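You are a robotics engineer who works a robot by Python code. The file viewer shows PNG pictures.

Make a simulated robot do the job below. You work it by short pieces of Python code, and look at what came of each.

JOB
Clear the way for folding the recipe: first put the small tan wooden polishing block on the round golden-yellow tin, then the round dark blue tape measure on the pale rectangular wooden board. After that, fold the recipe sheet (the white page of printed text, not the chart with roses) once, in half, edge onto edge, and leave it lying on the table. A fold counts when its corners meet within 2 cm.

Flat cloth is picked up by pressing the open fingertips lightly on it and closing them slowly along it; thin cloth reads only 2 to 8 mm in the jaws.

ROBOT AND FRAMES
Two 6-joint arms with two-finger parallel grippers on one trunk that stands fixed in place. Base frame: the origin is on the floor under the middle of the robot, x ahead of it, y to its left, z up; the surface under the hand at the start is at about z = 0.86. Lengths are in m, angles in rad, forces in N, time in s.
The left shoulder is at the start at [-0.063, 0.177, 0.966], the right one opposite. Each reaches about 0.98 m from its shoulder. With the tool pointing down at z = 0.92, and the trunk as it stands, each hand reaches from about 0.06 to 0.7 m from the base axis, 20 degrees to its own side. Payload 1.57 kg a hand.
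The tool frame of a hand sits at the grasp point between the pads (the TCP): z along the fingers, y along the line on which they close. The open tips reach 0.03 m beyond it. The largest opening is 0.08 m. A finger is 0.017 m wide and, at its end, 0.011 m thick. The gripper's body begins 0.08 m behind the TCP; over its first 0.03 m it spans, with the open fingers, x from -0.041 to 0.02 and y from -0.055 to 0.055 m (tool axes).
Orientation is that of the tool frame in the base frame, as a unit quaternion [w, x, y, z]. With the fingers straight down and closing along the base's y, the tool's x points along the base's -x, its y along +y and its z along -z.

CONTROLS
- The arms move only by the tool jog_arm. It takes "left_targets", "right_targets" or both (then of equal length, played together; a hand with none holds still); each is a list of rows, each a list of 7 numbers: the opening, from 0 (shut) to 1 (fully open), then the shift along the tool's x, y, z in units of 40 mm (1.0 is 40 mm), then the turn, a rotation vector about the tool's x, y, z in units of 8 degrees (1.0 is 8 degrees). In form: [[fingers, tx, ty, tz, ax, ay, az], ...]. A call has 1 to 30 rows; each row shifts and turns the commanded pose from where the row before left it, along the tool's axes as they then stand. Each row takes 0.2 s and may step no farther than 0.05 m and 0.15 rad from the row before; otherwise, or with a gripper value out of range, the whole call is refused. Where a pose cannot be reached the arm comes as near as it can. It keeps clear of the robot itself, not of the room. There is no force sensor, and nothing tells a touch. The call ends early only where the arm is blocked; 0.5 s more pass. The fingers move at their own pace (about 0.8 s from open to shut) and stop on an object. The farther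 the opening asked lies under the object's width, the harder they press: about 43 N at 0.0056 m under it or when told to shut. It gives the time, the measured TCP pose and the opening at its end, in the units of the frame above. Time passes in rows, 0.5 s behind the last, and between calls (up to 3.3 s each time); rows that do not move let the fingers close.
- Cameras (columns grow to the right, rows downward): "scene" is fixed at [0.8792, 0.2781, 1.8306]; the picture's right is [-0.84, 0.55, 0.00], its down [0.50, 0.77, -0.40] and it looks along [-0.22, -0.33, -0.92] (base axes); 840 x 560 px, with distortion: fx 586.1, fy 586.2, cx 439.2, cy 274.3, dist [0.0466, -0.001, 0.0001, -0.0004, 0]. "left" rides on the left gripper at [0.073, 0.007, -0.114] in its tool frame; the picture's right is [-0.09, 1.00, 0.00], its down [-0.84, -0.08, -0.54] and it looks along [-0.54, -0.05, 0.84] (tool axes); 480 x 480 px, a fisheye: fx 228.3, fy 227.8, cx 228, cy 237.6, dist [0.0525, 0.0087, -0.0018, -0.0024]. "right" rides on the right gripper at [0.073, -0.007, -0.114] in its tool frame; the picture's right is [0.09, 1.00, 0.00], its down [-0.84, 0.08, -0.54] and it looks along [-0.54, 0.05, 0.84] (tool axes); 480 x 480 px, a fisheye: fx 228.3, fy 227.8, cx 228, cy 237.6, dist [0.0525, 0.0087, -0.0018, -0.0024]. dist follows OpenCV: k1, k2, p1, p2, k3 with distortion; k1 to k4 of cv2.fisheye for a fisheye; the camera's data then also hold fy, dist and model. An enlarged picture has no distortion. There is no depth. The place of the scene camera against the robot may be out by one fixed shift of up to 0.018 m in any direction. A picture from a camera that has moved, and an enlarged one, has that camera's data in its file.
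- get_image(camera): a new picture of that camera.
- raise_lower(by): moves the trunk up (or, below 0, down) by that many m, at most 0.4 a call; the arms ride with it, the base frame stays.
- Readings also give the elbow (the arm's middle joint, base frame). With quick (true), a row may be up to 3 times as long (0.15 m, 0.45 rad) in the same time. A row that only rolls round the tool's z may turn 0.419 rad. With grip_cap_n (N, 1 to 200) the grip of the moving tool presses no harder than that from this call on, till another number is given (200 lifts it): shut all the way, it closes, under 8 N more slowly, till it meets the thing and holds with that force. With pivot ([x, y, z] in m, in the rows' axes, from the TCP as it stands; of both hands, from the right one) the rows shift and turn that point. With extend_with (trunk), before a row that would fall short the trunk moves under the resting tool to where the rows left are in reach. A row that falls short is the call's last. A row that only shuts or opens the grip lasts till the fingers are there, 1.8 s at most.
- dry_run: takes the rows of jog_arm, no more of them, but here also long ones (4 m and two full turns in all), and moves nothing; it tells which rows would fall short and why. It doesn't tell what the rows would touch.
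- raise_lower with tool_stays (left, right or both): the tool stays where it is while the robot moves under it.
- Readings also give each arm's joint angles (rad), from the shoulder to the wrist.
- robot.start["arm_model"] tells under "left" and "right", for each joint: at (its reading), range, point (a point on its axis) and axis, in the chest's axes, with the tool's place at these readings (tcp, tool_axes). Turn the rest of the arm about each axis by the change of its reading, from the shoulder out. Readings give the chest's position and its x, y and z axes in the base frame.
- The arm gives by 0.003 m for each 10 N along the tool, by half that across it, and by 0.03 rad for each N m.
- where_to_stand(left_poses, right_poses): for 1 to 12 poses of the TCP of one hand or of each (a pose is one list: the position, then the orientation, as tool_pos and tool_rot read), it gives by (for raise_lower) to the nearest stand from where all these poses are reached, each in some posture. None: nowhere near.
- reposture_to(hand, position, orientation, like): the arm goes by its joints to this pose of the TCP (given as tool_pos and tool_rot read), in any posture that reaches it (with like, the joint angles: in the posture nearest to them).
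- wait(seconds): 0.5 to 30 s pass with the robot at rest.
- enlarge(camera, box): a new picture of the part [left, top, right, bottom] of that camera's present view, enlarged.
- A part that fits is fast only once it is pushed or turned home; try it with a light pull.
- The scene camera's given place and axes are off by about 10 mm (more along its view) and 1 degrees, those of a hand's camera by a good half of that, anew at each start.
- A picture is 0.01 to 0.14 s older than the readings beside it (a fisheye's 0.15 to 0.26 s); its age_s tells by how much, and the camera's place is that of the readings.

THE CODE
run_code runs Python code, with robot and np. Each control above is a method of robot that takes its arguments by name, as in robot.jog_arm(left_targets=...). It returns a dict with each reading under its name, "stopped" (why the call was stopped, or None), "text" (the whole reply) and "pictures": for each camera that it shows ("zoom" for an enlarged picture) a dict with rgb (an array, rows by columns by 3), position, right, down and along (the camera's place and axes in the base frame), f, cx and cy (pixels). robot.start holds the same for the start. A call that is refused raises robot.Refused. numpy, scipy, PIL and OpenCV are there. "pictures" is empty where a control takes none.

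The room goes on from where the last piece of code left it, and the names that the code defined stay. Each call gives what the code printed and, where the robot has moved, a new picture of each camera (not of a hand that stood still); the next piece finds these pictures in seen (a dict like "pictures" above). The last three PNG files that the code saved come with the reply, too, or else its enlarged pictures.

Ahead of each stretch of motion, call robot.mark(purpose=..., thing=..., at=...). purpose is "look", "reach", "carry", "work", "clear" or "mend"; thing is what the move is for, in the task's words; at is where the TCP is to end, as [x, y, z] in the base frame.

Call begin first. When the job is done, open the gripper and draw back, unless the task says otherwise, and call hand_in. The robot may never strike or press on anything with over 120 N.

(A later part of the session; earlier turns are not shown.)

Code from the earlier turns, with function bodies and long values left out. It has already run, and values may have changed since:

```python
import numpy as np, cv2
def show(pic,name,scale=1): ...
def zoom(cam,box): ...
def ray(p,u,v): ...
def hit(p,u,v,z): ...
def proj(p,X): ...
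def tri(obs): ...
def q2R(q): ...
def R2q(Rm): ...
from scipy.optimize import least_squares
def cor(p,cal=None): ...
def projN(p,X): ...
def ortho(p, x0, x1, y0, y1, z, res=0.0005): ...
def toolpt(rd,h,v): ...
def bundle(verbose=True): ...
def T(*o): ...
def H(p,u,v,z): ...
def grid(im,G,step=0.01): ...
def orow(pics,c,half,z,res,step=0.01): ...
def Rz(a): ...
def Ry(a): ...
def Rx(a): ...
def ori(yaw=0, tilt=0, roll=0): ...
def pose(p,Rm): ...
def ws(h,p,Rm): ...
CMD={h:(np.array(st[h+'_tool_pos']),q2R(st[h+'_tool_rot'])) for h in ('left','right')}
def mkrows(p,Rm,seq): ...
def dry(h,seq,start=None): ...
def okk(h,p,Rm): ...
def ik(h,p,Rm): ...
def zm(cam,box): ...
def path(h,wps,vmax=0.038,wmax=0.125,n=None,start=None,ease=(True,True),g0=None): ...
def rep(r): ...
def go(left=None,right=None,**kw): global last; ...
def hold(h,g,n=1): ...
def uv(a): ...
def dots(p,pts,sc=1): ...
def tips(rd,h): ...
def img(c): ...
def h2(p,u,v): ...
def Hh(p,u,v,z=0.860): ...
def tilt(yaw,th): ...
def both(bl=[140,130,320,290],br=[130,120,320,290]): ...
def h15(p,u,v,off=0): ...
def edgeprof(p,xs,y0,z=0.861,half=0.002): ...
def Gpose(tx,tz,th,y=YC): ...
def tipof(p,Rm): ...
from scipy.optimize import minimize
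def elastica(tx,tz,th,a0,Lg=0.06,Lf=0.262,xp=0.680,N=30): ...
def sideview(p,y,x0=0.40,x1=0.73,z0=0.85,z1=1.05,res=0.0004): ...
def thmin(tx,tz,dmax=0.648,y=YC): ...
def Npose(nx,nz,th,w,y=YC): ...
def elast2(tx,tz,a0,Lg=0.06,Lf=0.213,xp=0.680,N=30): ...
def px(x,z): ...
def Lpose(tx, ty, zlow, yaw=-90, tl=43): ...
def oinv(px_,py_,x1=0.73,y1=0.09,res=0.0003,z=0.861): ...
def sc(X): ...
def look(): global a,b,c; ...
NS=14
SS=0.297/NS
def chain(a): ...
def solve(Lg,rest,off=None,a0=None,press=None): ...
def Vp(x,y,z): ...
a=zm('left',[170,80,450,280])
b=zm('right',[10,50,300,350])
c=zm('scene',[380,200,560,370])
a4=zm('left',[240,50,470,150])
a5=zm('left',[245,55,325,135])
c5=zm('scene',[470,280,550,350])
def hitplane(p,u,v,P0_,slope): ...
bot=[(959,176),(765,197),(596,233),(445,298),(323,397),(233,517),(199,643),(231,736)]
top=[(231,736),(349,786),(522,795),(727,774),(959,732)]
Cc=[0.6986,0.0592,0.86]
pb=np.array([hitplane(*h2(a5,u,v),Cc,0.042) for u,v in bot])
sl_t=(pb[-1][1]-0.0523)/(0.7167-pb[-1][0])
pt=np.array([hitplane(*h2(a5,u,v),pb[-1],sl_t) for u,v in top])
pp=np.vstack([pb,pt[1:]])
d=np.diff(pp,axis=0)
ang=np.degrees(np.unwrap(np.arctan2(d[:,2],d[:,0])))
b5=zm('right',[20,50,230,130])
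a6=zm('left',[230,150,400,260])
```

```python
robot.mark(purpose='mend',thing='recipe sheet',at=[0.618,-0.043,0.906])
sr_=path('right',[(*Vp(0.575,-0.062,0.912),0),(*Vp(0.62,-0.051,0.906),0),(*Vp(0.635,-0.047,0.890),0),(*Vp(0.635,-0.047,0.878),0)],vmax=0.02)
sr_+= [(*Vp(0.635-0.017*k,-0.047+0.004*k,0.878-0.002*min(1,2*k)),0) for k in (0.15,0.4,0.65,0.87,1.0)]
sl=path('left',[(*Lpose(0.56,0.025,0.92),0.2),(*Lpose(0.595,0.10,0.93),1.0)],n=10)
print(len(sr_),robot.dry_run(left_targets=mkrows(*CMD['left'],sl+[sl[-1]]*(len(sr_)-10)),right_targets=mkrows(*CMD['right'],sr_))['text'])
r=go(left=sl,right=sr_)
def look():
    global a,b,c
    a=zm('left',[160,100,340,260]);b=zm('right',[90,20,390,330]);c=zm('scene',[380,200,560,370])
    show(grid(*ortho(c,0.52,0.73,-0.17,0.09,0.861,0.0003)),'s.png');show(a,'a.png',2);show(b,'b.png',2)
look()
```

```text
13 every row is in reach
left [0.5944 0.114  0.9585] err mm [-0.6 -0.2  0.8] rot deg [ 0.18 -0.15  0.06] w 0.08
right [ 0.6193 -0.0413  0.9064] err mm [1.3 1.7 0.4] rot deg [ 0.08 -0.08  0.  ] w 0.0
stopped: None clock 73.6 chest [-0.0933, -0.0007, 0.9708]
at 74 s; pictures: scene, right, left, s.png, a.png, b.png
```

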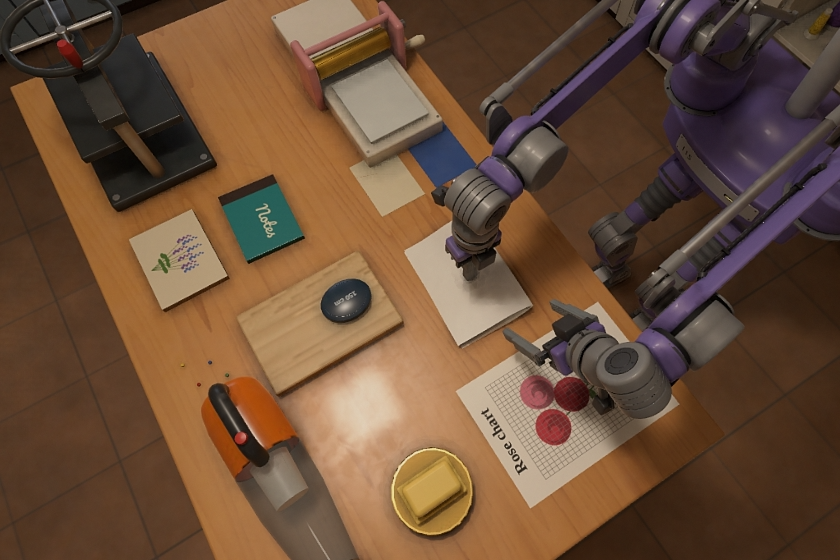

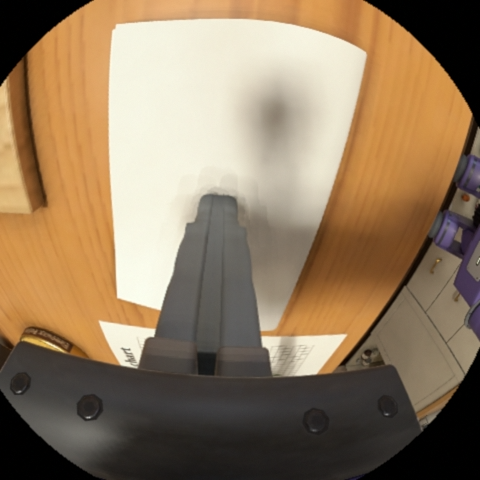

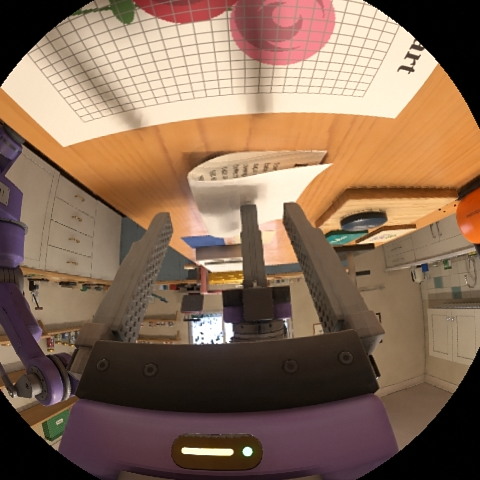

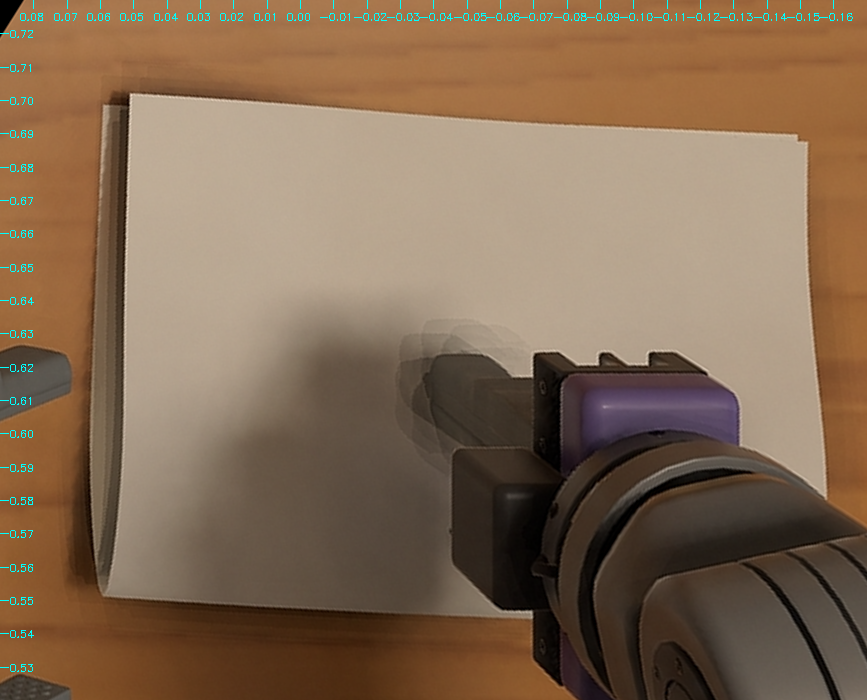

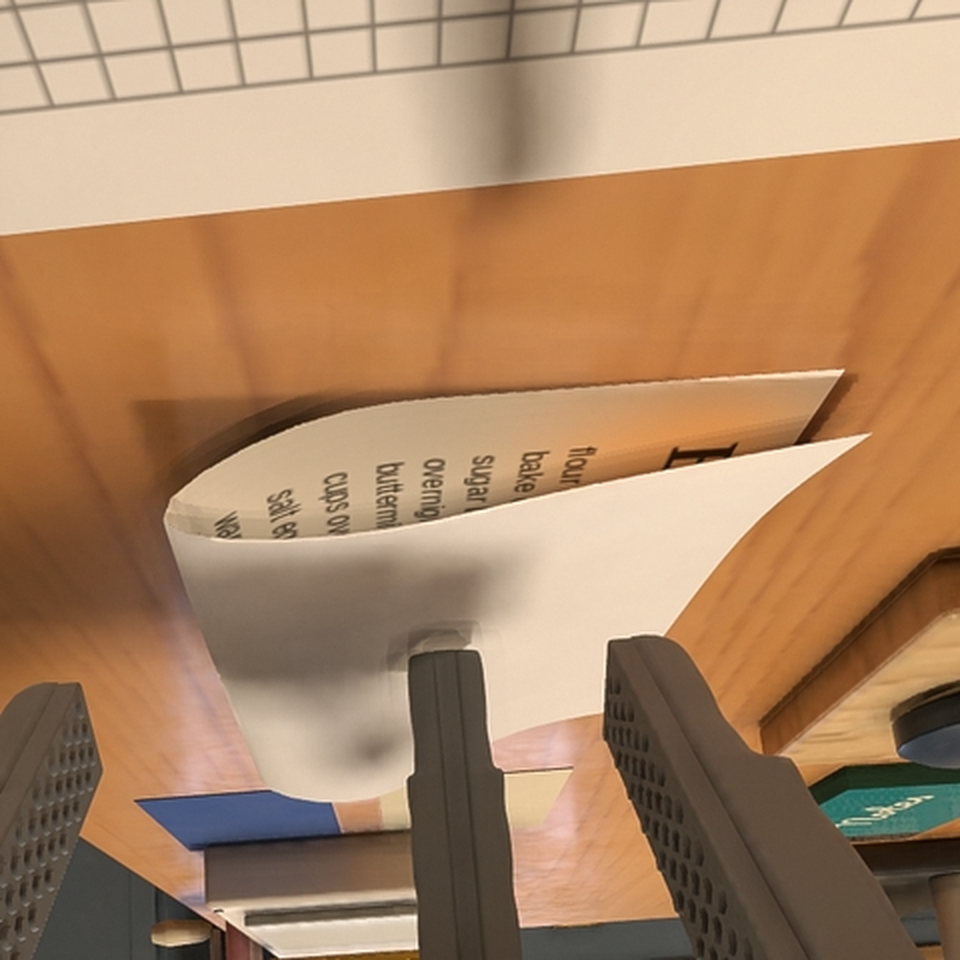

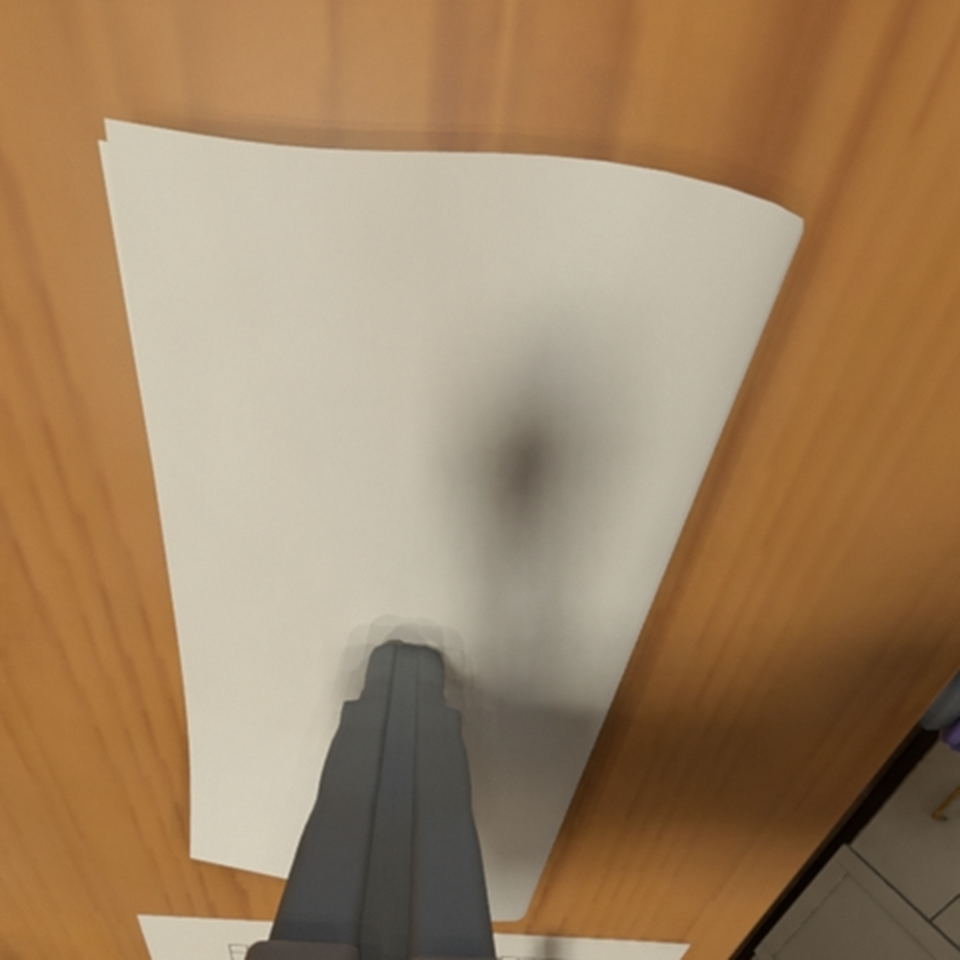

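```python
sr_=[(*Vp(0.6165,-0.042,0.876),0),(*Vp(0.615,-0.041,0.876),0),(*Vp(0.615,-0.041,0.879),0),(*Vp(0.615,-0.041,0.885),0),(*Vp(0.615,-0.041,0.893),0),(*Vp(0.615,-0.041,0.904),0),(*Vp(0.615,-0.041,0.915),0),(*Vp(0.615,-0.041,0.921),0)]
robot.mark(purpose='clear',thing='recipe sheet',at=[0.615,-0.041,0.951])
r=go(right=sr_,left=hold('left',1.0,len(sr_)))
r=robot.wait(seconds=3)
look()
```

```text
left [0.5943 0.1141 0.9585] err mm [-0.7 -0.1  0.8] rot deg [ 0.18 -0.15  0.06] w 0.08
right [ 0.6152 -0.0403  0.952 ] err mm [0.2 0.7 1. ] rot deg [ 0.08 -0.08  0.  ] w 0.0
stopped: None clock 75.5 chest [-0.0933, -0.0007, 0.9708]
at 78 s; pictures: scene, right, s.png, a.png, b.png
```

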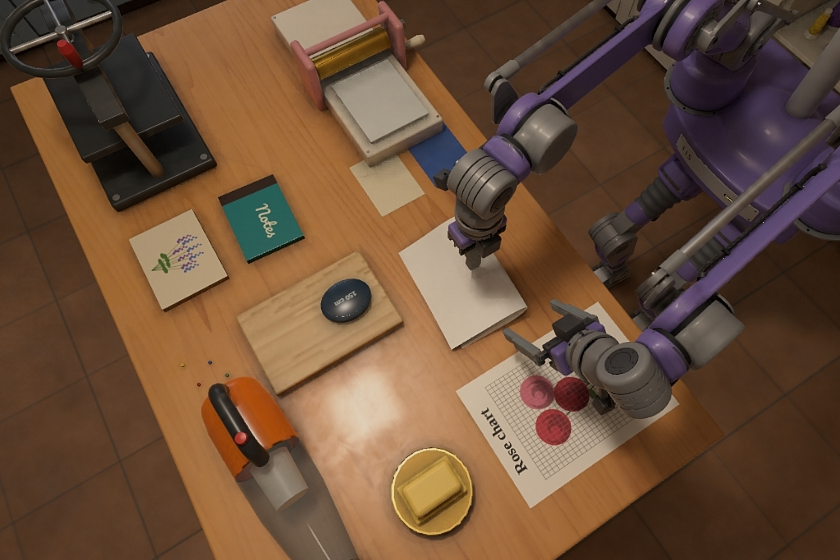

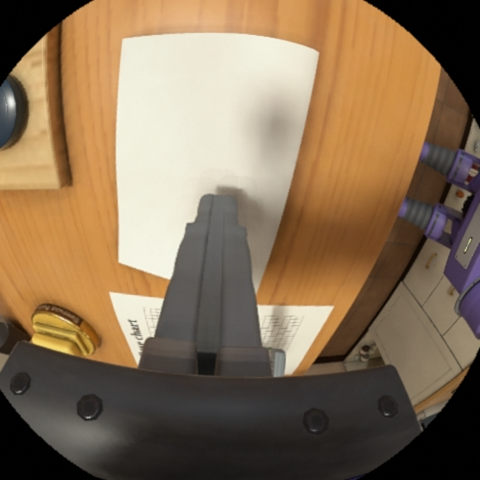

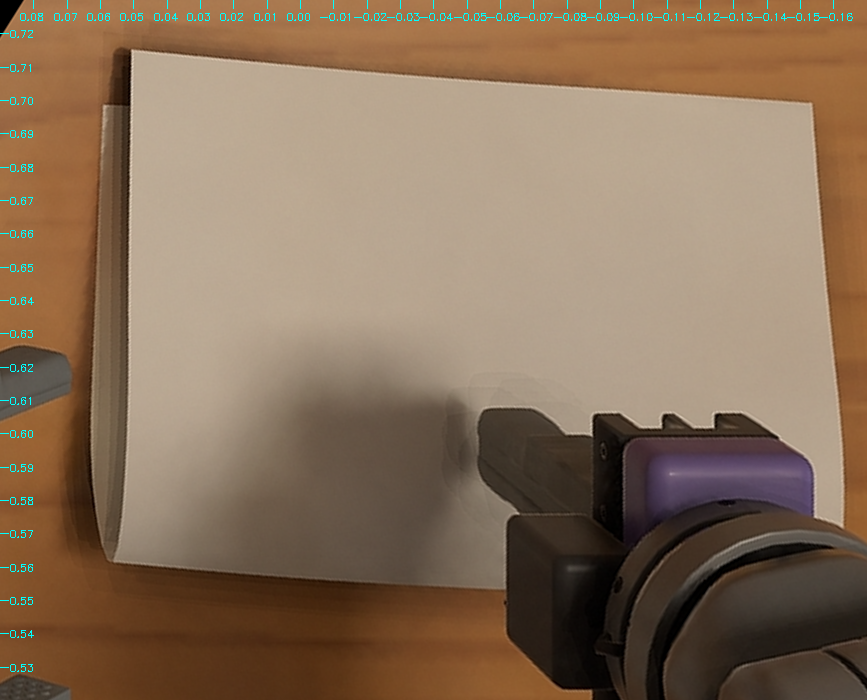

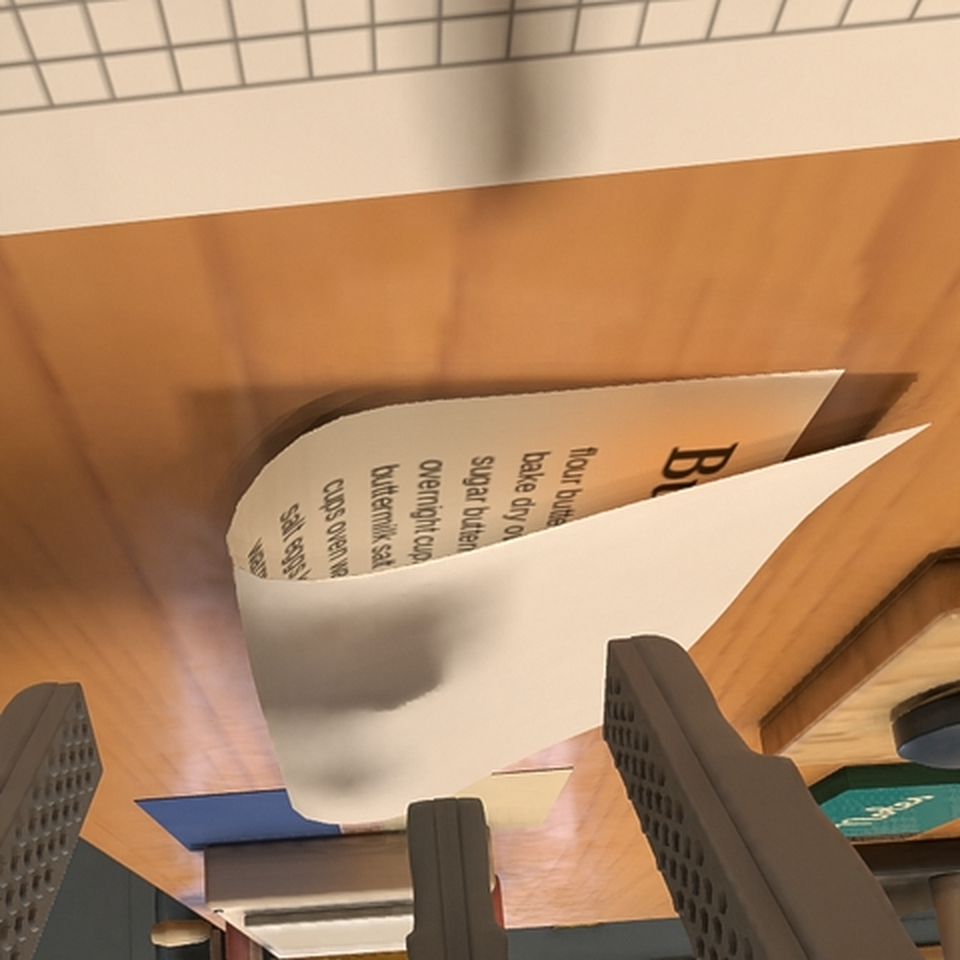

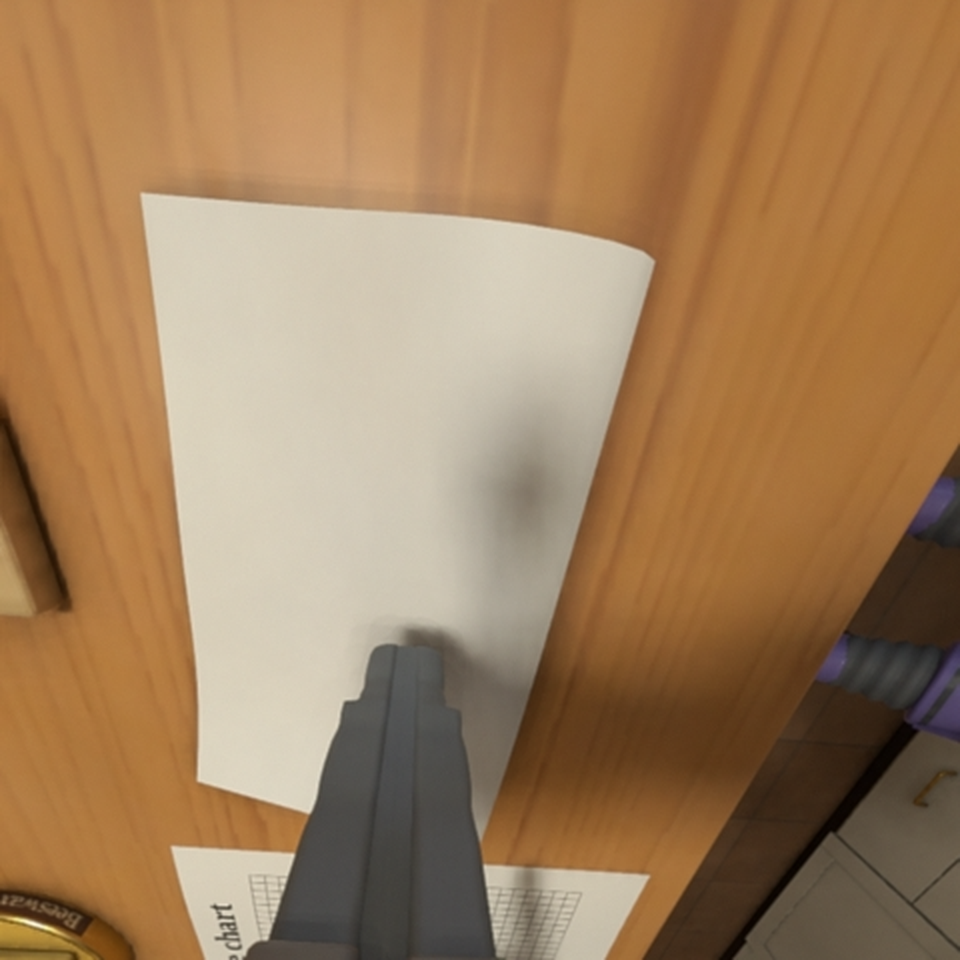

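```python
def solve2(Lg,r0,a0=None,fin=None,bend=None):
    r0=-np.radians(np.asarray(r0,float));m=np.ones(NS+1);m[0]=m[-1]=0.5
    def E(a): return (0.5*Lg**3/SS*((np.diff(a)-r0)**2).sum()+SS*(m*chain(a)[1]).sum())*1e3
    def pt(a,d):
        x,z=chain(a);k=7+d/SS;return np.array([np.interp(k,np.arange(15),x),np.interp(k,np.arange(15),z)])
    cons=[{'type':'ineq','fun':lambda a:chain(a)[1][1:]*100}]
    if fin is not None: cons.append({'type':'eq','fun':lambda a:(pt(a,fin[0])-fin[1:])*100})
    if a0 is None: a0=np.radians([180,180,180,180,166,136,104,1,-15,-22,-22,-18,-15,-15])
    so=minimize(E,a0,constraints=cons,method='SLSQP',options={'maxiter':500,'ftol':1e-10});return so.x,so.fun
def desc(a_):
    x,z=chain(a_);return 'off %.1f h %.1f zc %.1f zedge %.1f turns %s'%(x[-1]*1e3,z.max()*1e3,z[7]*1e3,z[-1]*1e3,(-np.degrees(np.diff(a_)))[2:12].round().astype(int))
target=np.array([14,30,32,103,16,8])
FIT={}
for Lg in (0.05,0.06,0.065):
    def res(v):
        r0=np.zeros(13);r0[3:8]=v;a_,_=solve2(Lg,r0);x,z=chain(a_);tn=-np.degrees(np.diff(a_))
        return np.r_[(tn[3:9]-target)/4,(x[-1]-0.018)/0.002,(z.max()-0.040)/0.002,v[4]/5]
    so=least_squares(res,[5,15,15,78,0],diff_step=0.02,x_scale=5,max_nfev=25);r0=np.zeros(13);r0[3:8]=so.x;FIT[Lg]=r0
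    print(Lg,so.x.round(),round(so.cost,1),desc(solve2(Lg,r0)[0]))
    for add in (10,20,30):
        r1=r0.copy();r1[7]+=add;print('   +',add,'at m127',desc(solve2(Lg,r1)[0]))
```

```text
0.05 [22. 27.  4. 65. -2.] 12.2 off 16.0 h 34.6 zc 34.6 zedge 0.0 turns [ -6   4  41  39 103  18   6  -3  -8  -9]
   + 10 at m127 off 11.1 h 34.7 zc 32.2 zedge 0.0 turns [ -6   4  35  35 103  28   6  -3  -8 -10]
   + 20 at m127 off 5.9 h 35.1 zc 29.0 zedge -0.0 turns [ -6   4  30  31 103  38   6  -3  -8 -10]
   + 30 at m127 off 0.6 h 34.9 zc 25.1 zedge -0.0 turns [ -6   4  24  27 102  48   6  -3  -8 -10]
0.06 [21. 19.  9. 76. -0.] 0.4 off 16.7 h 40.7 zc 40.7 zedge -0.0 turns [ -2  14  31  33 103  15   7   1  -3  -4]
   + 10 at m127 off 6.9 h 35.4 zc 29.5 zedge -0.0 turns [ -6   8  26  31 105  27   8   2  -2  -4]
   + 20 at m127 off 2.1 h 33.7 zc 24.1 zedge 0.0 turns [ -7   6  22  28 104  37   8   2  -2  -4]
   + 30 at m127 off -1.3 h 33.6 zc 21.6 zedge -0.0 turns [ -7   6  19  25 102  46   7   1  -3  -4]
0.065 [18. 20. 12. 79.  1.] 0.5 off 16.7 h 40.8 zc 40.8 zedge -0.0 turns [ -1  14  31  33 102  14   6   1  -2  -3]
   + 10 at m127 off 10.7 h 39.2 zc 35.3 zedge -0.0 turns [ -3  10  28  31 102  24   6   1  -2  -3]
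   + 20 at m127 off 4.0 h 35.5 zc 27.0 zedge -0.0 turns [ -6   7  24  29 102  35   7   2  -2  -3]
   + 30 at m127 off 0.2 h 34.5 zc 23.3 zedge -0.0 turns [ -6   6  21  26 101  44   6   1  -2  -3]
at 78 s; pictures: none, as the robot has not moved
```

```python
Lg=0.062;r0=FIT[0.06].copy()
afree,_=solve2(Lg,r0);print(desc(afree))
im=np.full((420,1100,3),255,np.uint8)
def px(x,z): return (int((x+0.165)*5500),int(400-z*5500))
for d,zf,col in ((0.064,0.015,(0,0,0)),(0.064,0.006,(200,0,0)),(0.085,0.004,(0,150,0)),(0.045,0.015,(0,0,200))):
    a0=afree
    for off in (0.0,-0.010,-0.020,-0.030,-0.040):
        xf=off-(0.1485-d)
        a0,e=solve2(Lg,r0,a0,np.array([d,xf,zf]))
        fx=(solve2(Lg,r0,a0,np.array([d,xf+.0005,zf]))[1]-solve2(Lg,r0,a0,np.array([d,xf-.0005,zf]))[1]);fz=(solve2(Lg,r0,a0,np.array([d,xf,zf+.0005]))[1]-solve2(Lg,r0,a0,np.array([d,xf,zf-.0005]))[1])
        print(d,zf,off,desc(a0),'F',round(fx,2),round(-fz,2))
        if off in (-0.02,-0.04): cv2.polylines(im,[np.array([px(*q) for q in zip(*chain(a0))])],False,col,1)
show(im,'a.png')
```

```text
off 19.0 h 43.4 zc 43.4 zedge -0.0 turns [  0  17  32  32 101  14   6   1  -3  -4]
0.064 0.015 0.0 off -1.8 h 25.3 zc 15.4 zedge 0.0 turns [ -6   6   9  25 118  34  16  -3  -6  -6] F -0.15 0.08
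0.064 0.015 -0.01 off -11.9 h 23.6 zc 4.6 zedge 0.0 turns [ -6   5   0  12 114  49  29  -4  -7  -7] F -0.3 0.15
0.064 0.015 -0.02 off -22.3 h 25.6 zc 0.0 zedge 0.0 turns [ -5   4   0   0 102  64  43  -7  -9  -8] F -0.43 0.25
0.064 0.015 -0.03 off -32.6 h 28.5 zc -0.0 zedge -0.0 turns [ -5   4   0   0  83  77  59 -13 -13  -9] F -0.6 0.37
0.064 0.015 -0.04 off -42.9 h 30.1 zc -0.0 zedge -0.0 turns [ -5   4   1  -3  65  85  77 -17 -16 -10] F -0.71 0.52
0.064 0.006 0.0 off -0.6 h 22.2 zc 15.6 zedge -0.0 turns [ -6   5   8  28 126  35  11 -14 -10  -3] F -0.19 0.18
0.064 0.006 -0.01 off -10.7 h 20.5 zc 4.8 zedge 0.0 turns [ -5   4   0  13 119  56  25 -18 -12  -2] F -0.4 0.27
0.064 0.006 -0.02 off -20.8 h 20.3 zc 0.0 zedge 0.0 turns [ -5   4   0   0 107  75  38 -24 -14  -1] F -0.53 0.39
0.064 0.006 -0.03 off -30.9 h 22.2 zc -0.0 zedge 0.0 turns [ -5   4   0   0  86  91  52 -33 -17   0] F -0.72 0.52
0.064 0.006 -0.04 off -40.9 h 23.9 zc -0.0 zedge -0.0 turns [ -4   3   1  -2  67 102  69 -40 -17   0] F -0.89 0.71
0.085 0.004 0.0 off -0.3 h 26.8 zc 19.3 zedge 0.0 turns [ -6   6  14  28 118  32  16  -1 -16  -9] F -0.13 0.12
0.085 0.004 -0.01 off -10.4 h 24.5 zc 8.9 zedge -0.0 turns [ -6   5   3  18 114  44  28   4 -20 -11] F -0.25 0.17
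0.085 0.004 -0.02 off -20.4 h 27.2 zc 3.1 zedge -0.0 turns [ -6   5   0   8 105  54  42   8 -26 -11] F -0.34 0.27
0.085 0.004 -0.03 off -30.4 h 29.8 zc -0.0 zedge -0.0 turns [ -5   4   0   0  95  61  55  13 -33 -11] F -0.41 0.38
0.085 0.004 -0.04 off -40.4 h 33.0 zc 0.0 zedge 0.0 turns [ -5   4   0   0  82  64  70  17 -41 -11] F -0.5 0.5
0.045 0.015 0.0 off -1.6 h 19.3 zc 10.2 zedge 0.0 turns [ -6   5   2  25 128  35   6  -2  -5  -5] F -0.18 0.17
0.045 0.015 -0.01 off -11.7 h 18.2 zc 0.3 zedge 0.0 turns [ -5   4   0   1 122  64   9  -2  -5  -5] F -0.5 0.38
0.045 0.015 -0.02 off -22.1 h 21.1 zc -0.0 zedge 0.0 turns [-4  3  0  0 95 99  7 -7 -7 -6] F -0.8 0.63
0.045 0.015 -0.03 off -32.0 h 19.5 zc 0.0 zedge 0.0 turns [ -4   3   1  -2  68 123  11  -6  -7  -6] F -0.93 0.84
0.045 0.015 -0.04 off -41.3 h 15.5 zc 0.0 zedge 0.0 turns [ -4   5   2 -10  36 137  25   1  -3  -4] F -0.98 1.22
at 78 s; pictures: a.png
```

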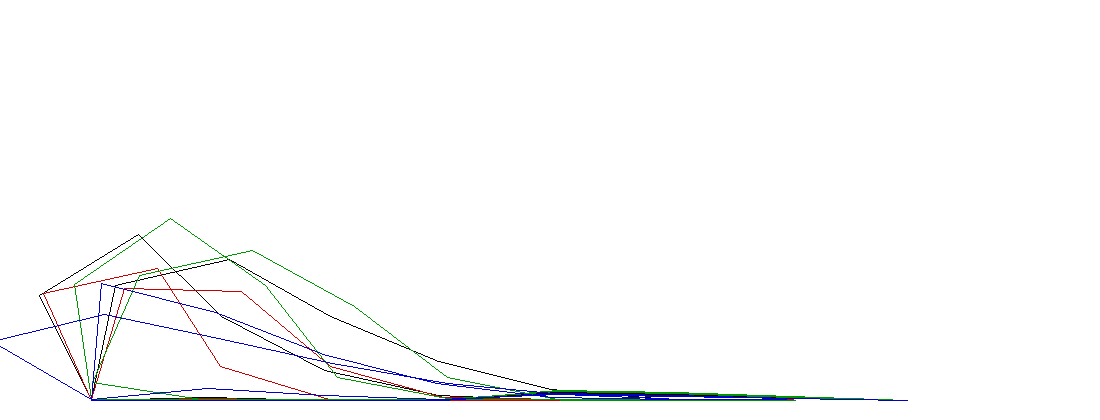

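```python
robot.mark(purpose='mend',thing='recipe sheet',at=[0.606,-0.008,0.900])
sr_=path('right',[(*Vp(0.636,-0.018,0.905),0),(*Vp(0.642,-0.012,0.884),0)],vmax=0.016,ease=(True,False))
sr_+=[(*Vp(x_,y_,z_),0) for x_,y_,z_ in [(0.641,-0.012,0.877),(0.637,-0.0115,0.872),(0.631,-0.011,0.870),(0.624,-0.010,0.870),(0.617,-0.009,0.870),(0.611,-0.0085,0.870),(0.608,-0.008,0.870)]]
r=go(right=sr_,left=hold('left',1.0,len(sr_)))
look()
```

```text
left [0.5942 0.1141 0.9586] err mm [-0.8 -0.1  0.9] rot deg [ 0.18 -0.15  0.06] w 0.08
right [ 0.6081 -0.0078  0.9001] err mm [0.1 0.2 0.1] rot deg [ 0.08 -0.24  0.  ] w 0.0
stopped: None clock 81.1 chest [-0.0934, -0.0007, 0.9708]
at 81 s; pictures: scene, right, s.png, a.png, b.png
```

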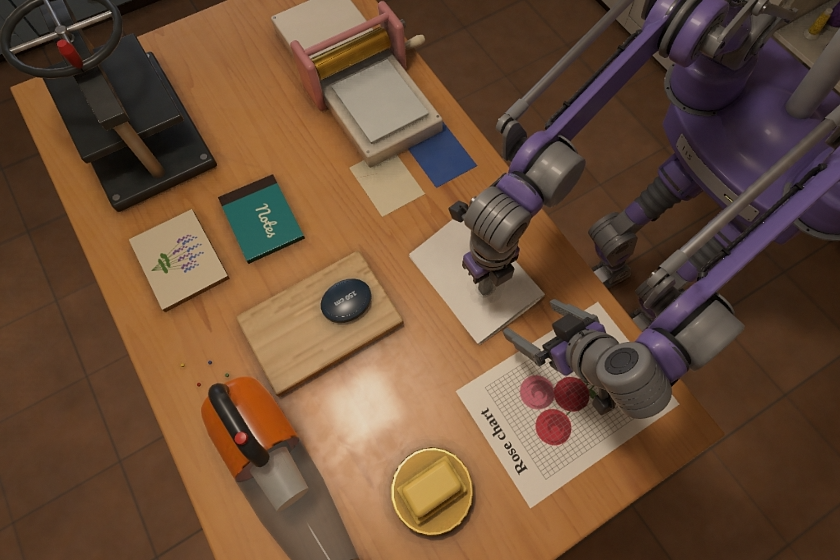

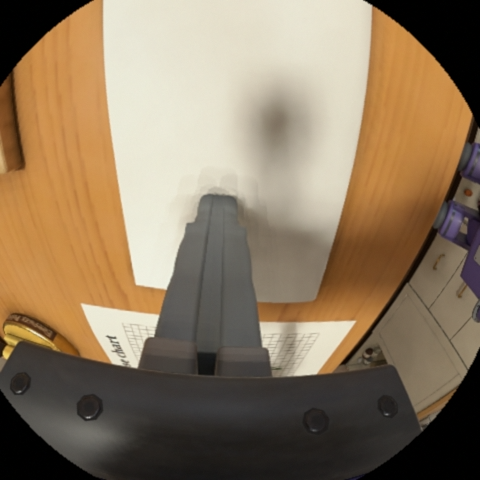

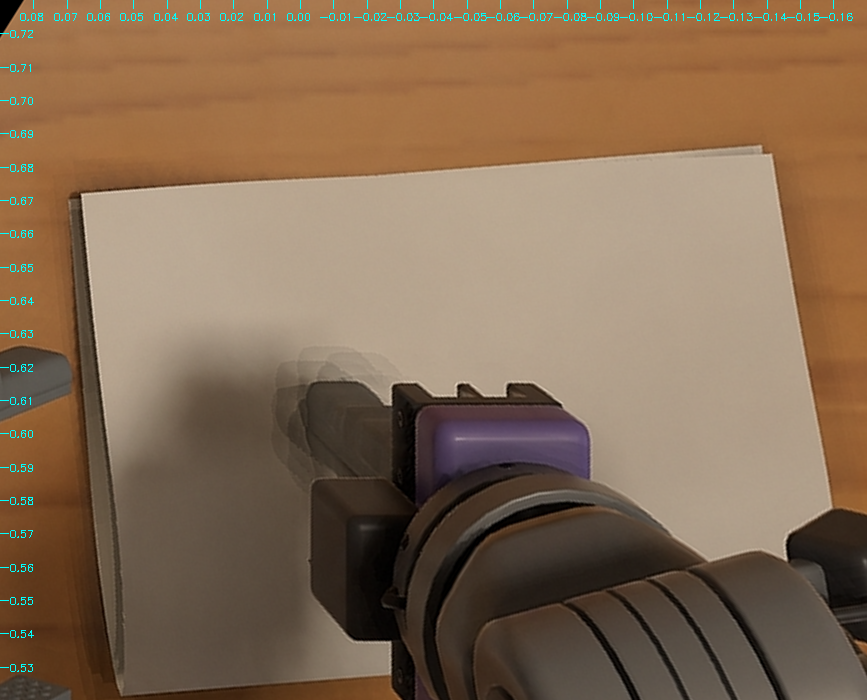

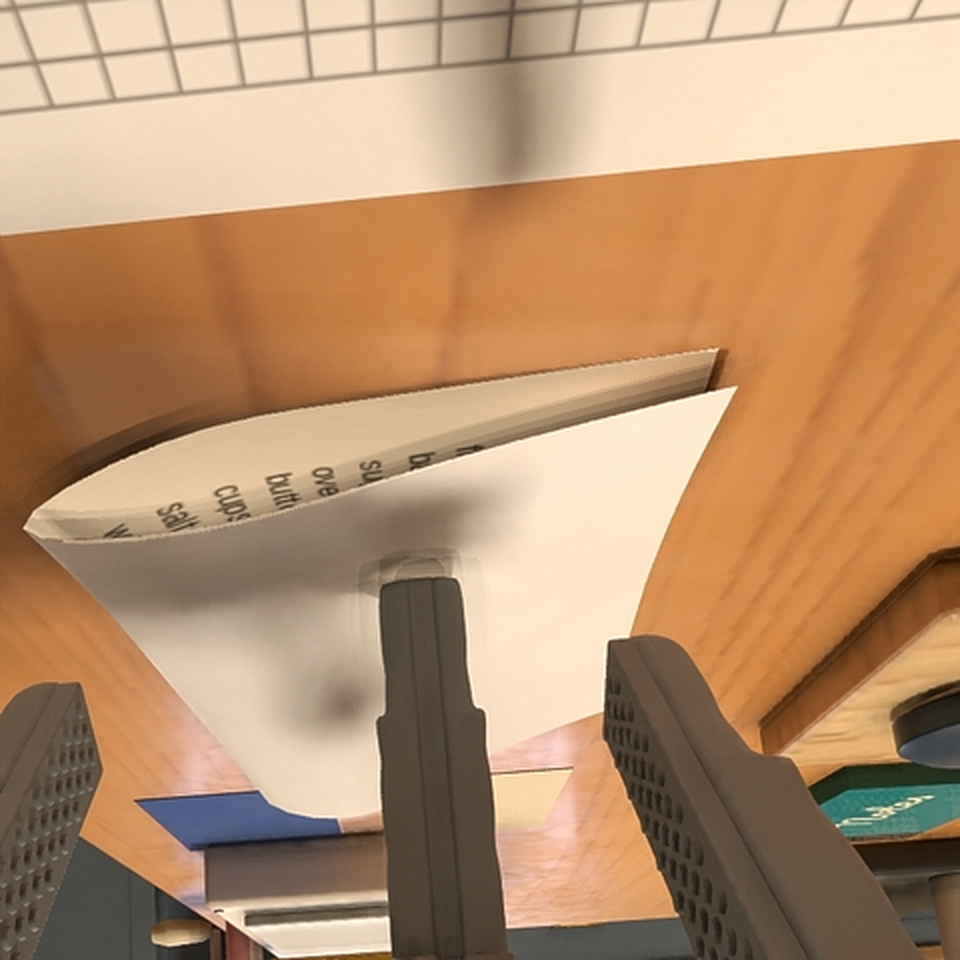

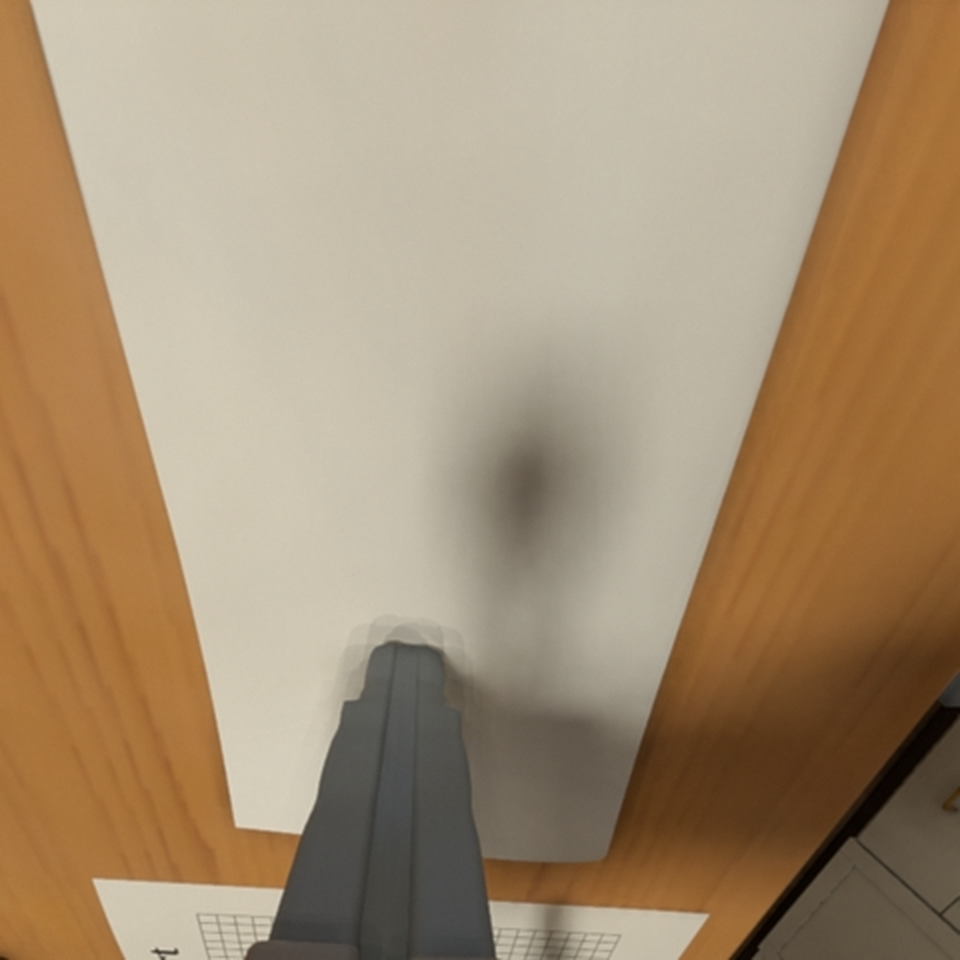

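```python
Bq=T(sc(oinv(81,193)),h2(a,738,386));Cq=T(sc(oinv(70,199)),h2(a,720,348));Kq=T(sc(oinv(122,695)),h2(a,24,527))
print('B',Bq,'C',Cq,'crease end',Kq,'A',oinv(772,154),'D',oinv(761,146))
a5=zm('left',[155,135,255,205]);show(a5,'a5.png',2)
a6=zm('left',[150,130,310,210]);show(a6,'a6.png',2)
```

```text
B (array([0.6731, 0.0668, 0.866 ]), [0.0001, 0.0001]) C (array([0.6699, 0.0686, 0.8586]), [0.0002, 0.0002]) crease end (array([0.5275, 0.0572, 0.8774]), [0.0001, 0.0001]) A [ 0.6838 -0.1416  0.861 ] D [ 0.6862 -0.1383  0.861 ]
at 81 s; pictures: a5.png, a6.png
```

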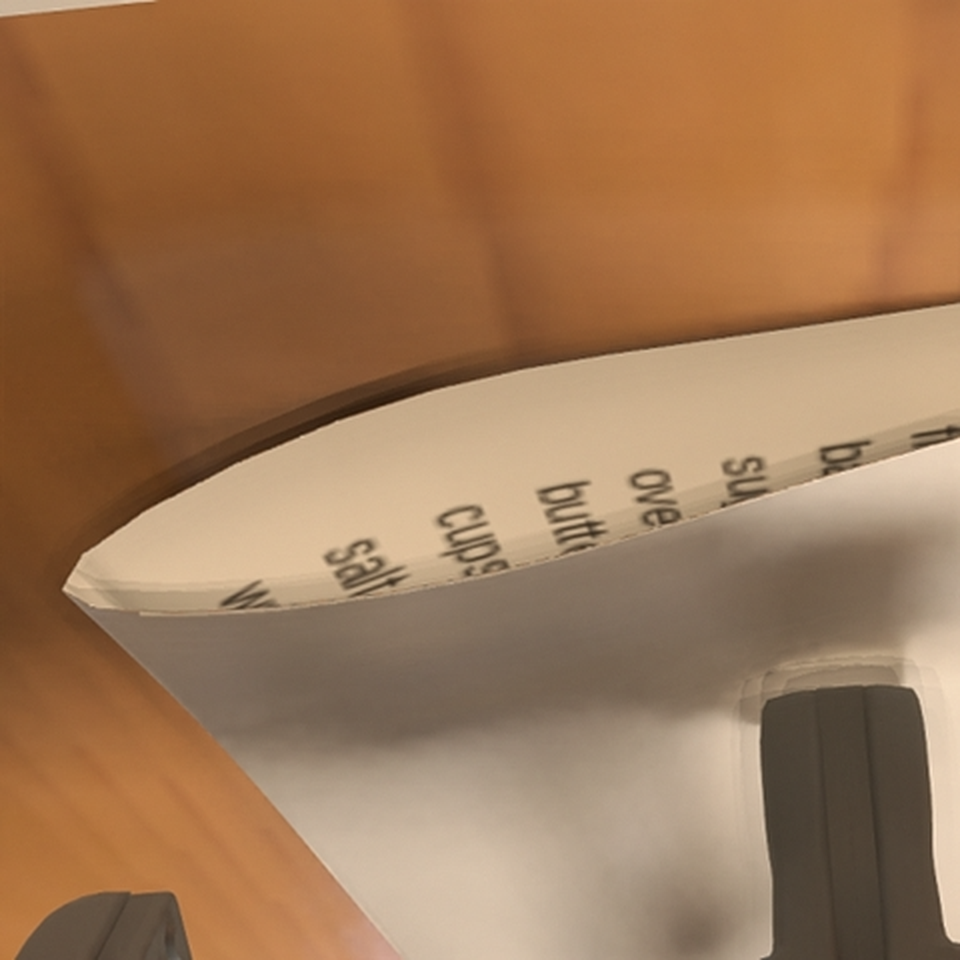

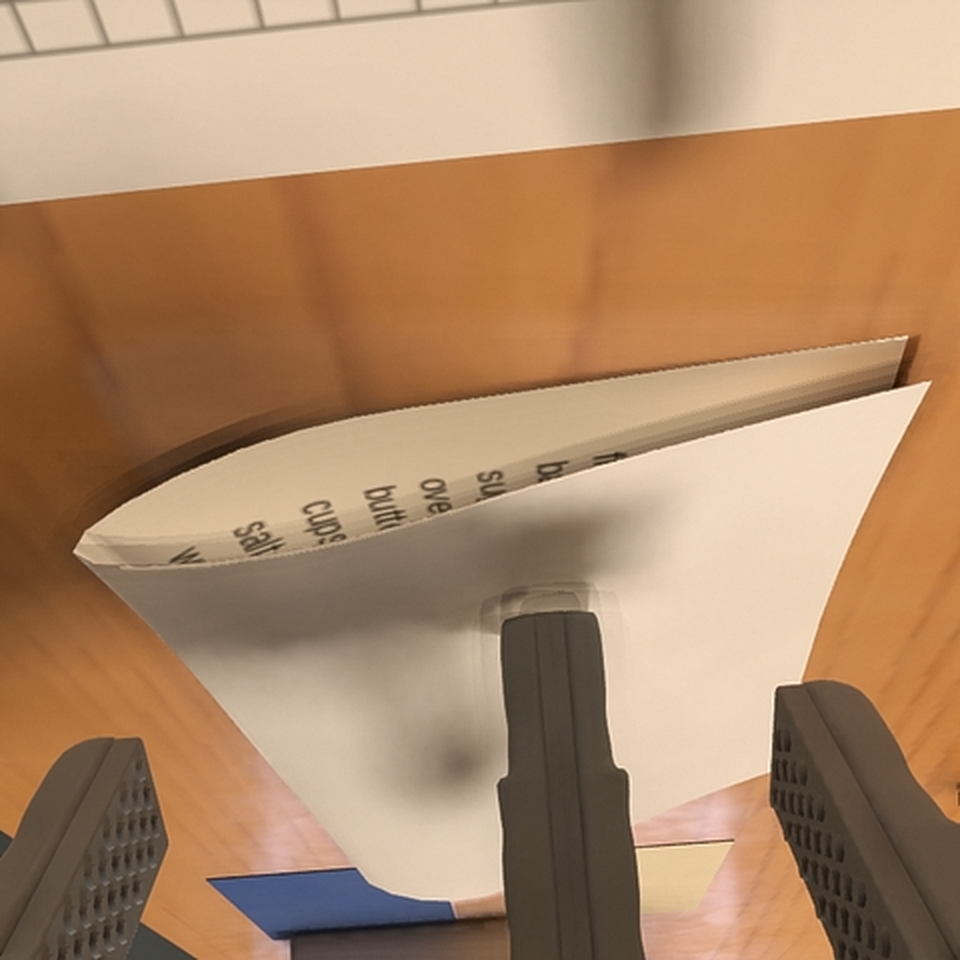

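```python
robot.mark(purpose='mend',thing='recipe sheet',at=[float(v) for v in Lpose(0.513,-0.006,0.860)[0]])
sl=path('left',[(*Lpose(0.535,0.06,0.925),0.25),(*Lpose(0.510,0.004,0.892),0.0),(*Lpose(0.512,-0.006,0.866),0.0)],vmax=0.024)+[(*Lpose(0.513,-0.006,0.860),0.0)]
n=len(sl)
sr_=hold('right',0,n)+[(*Vp(x_,-0.008,0.870),0) for x_ in (0.605,0.600,0.595,0.591,0.589)]
print(n,robot.dry_run(left_targets=mkrows(*CMD['left'],sl+[sl[-1]]*5),right_targets=mkrows(*CMD['right'],sr_))['text'])
r=go(left=sl,right=sr_)
def look():
    global a,b,c
    a=zm('left',[210,70,470,270]);b=zm('right',[90,0,390,330]);c=zm('scene',[380,200,560,370])
    show(grid(*ortho(c,0.50,0.71,-0.17,0.09,0.861,0.0003)),'s.png');show(a,'a.png',2);show(b,'b.png',2)
look()
```

```text
11 every row is in reach
left [0.5112 0.0081 0.8888] err mm [-1.8 -0.1  1.1] rot deg [-0.33 -0.15  0.06] w 0.0
right [ 0.5892 -0.0071  0.8988] err mm [ 0.2  0.9 -1.2] rot deg [ 0.08 -0.08  0.  ] w 0.0
stopped: None clock 84.4 chest [-0.0933, -0.0007, 0.9708]
at 84 s; pictures: scene, right, left, s.png, a.png, b.png
```

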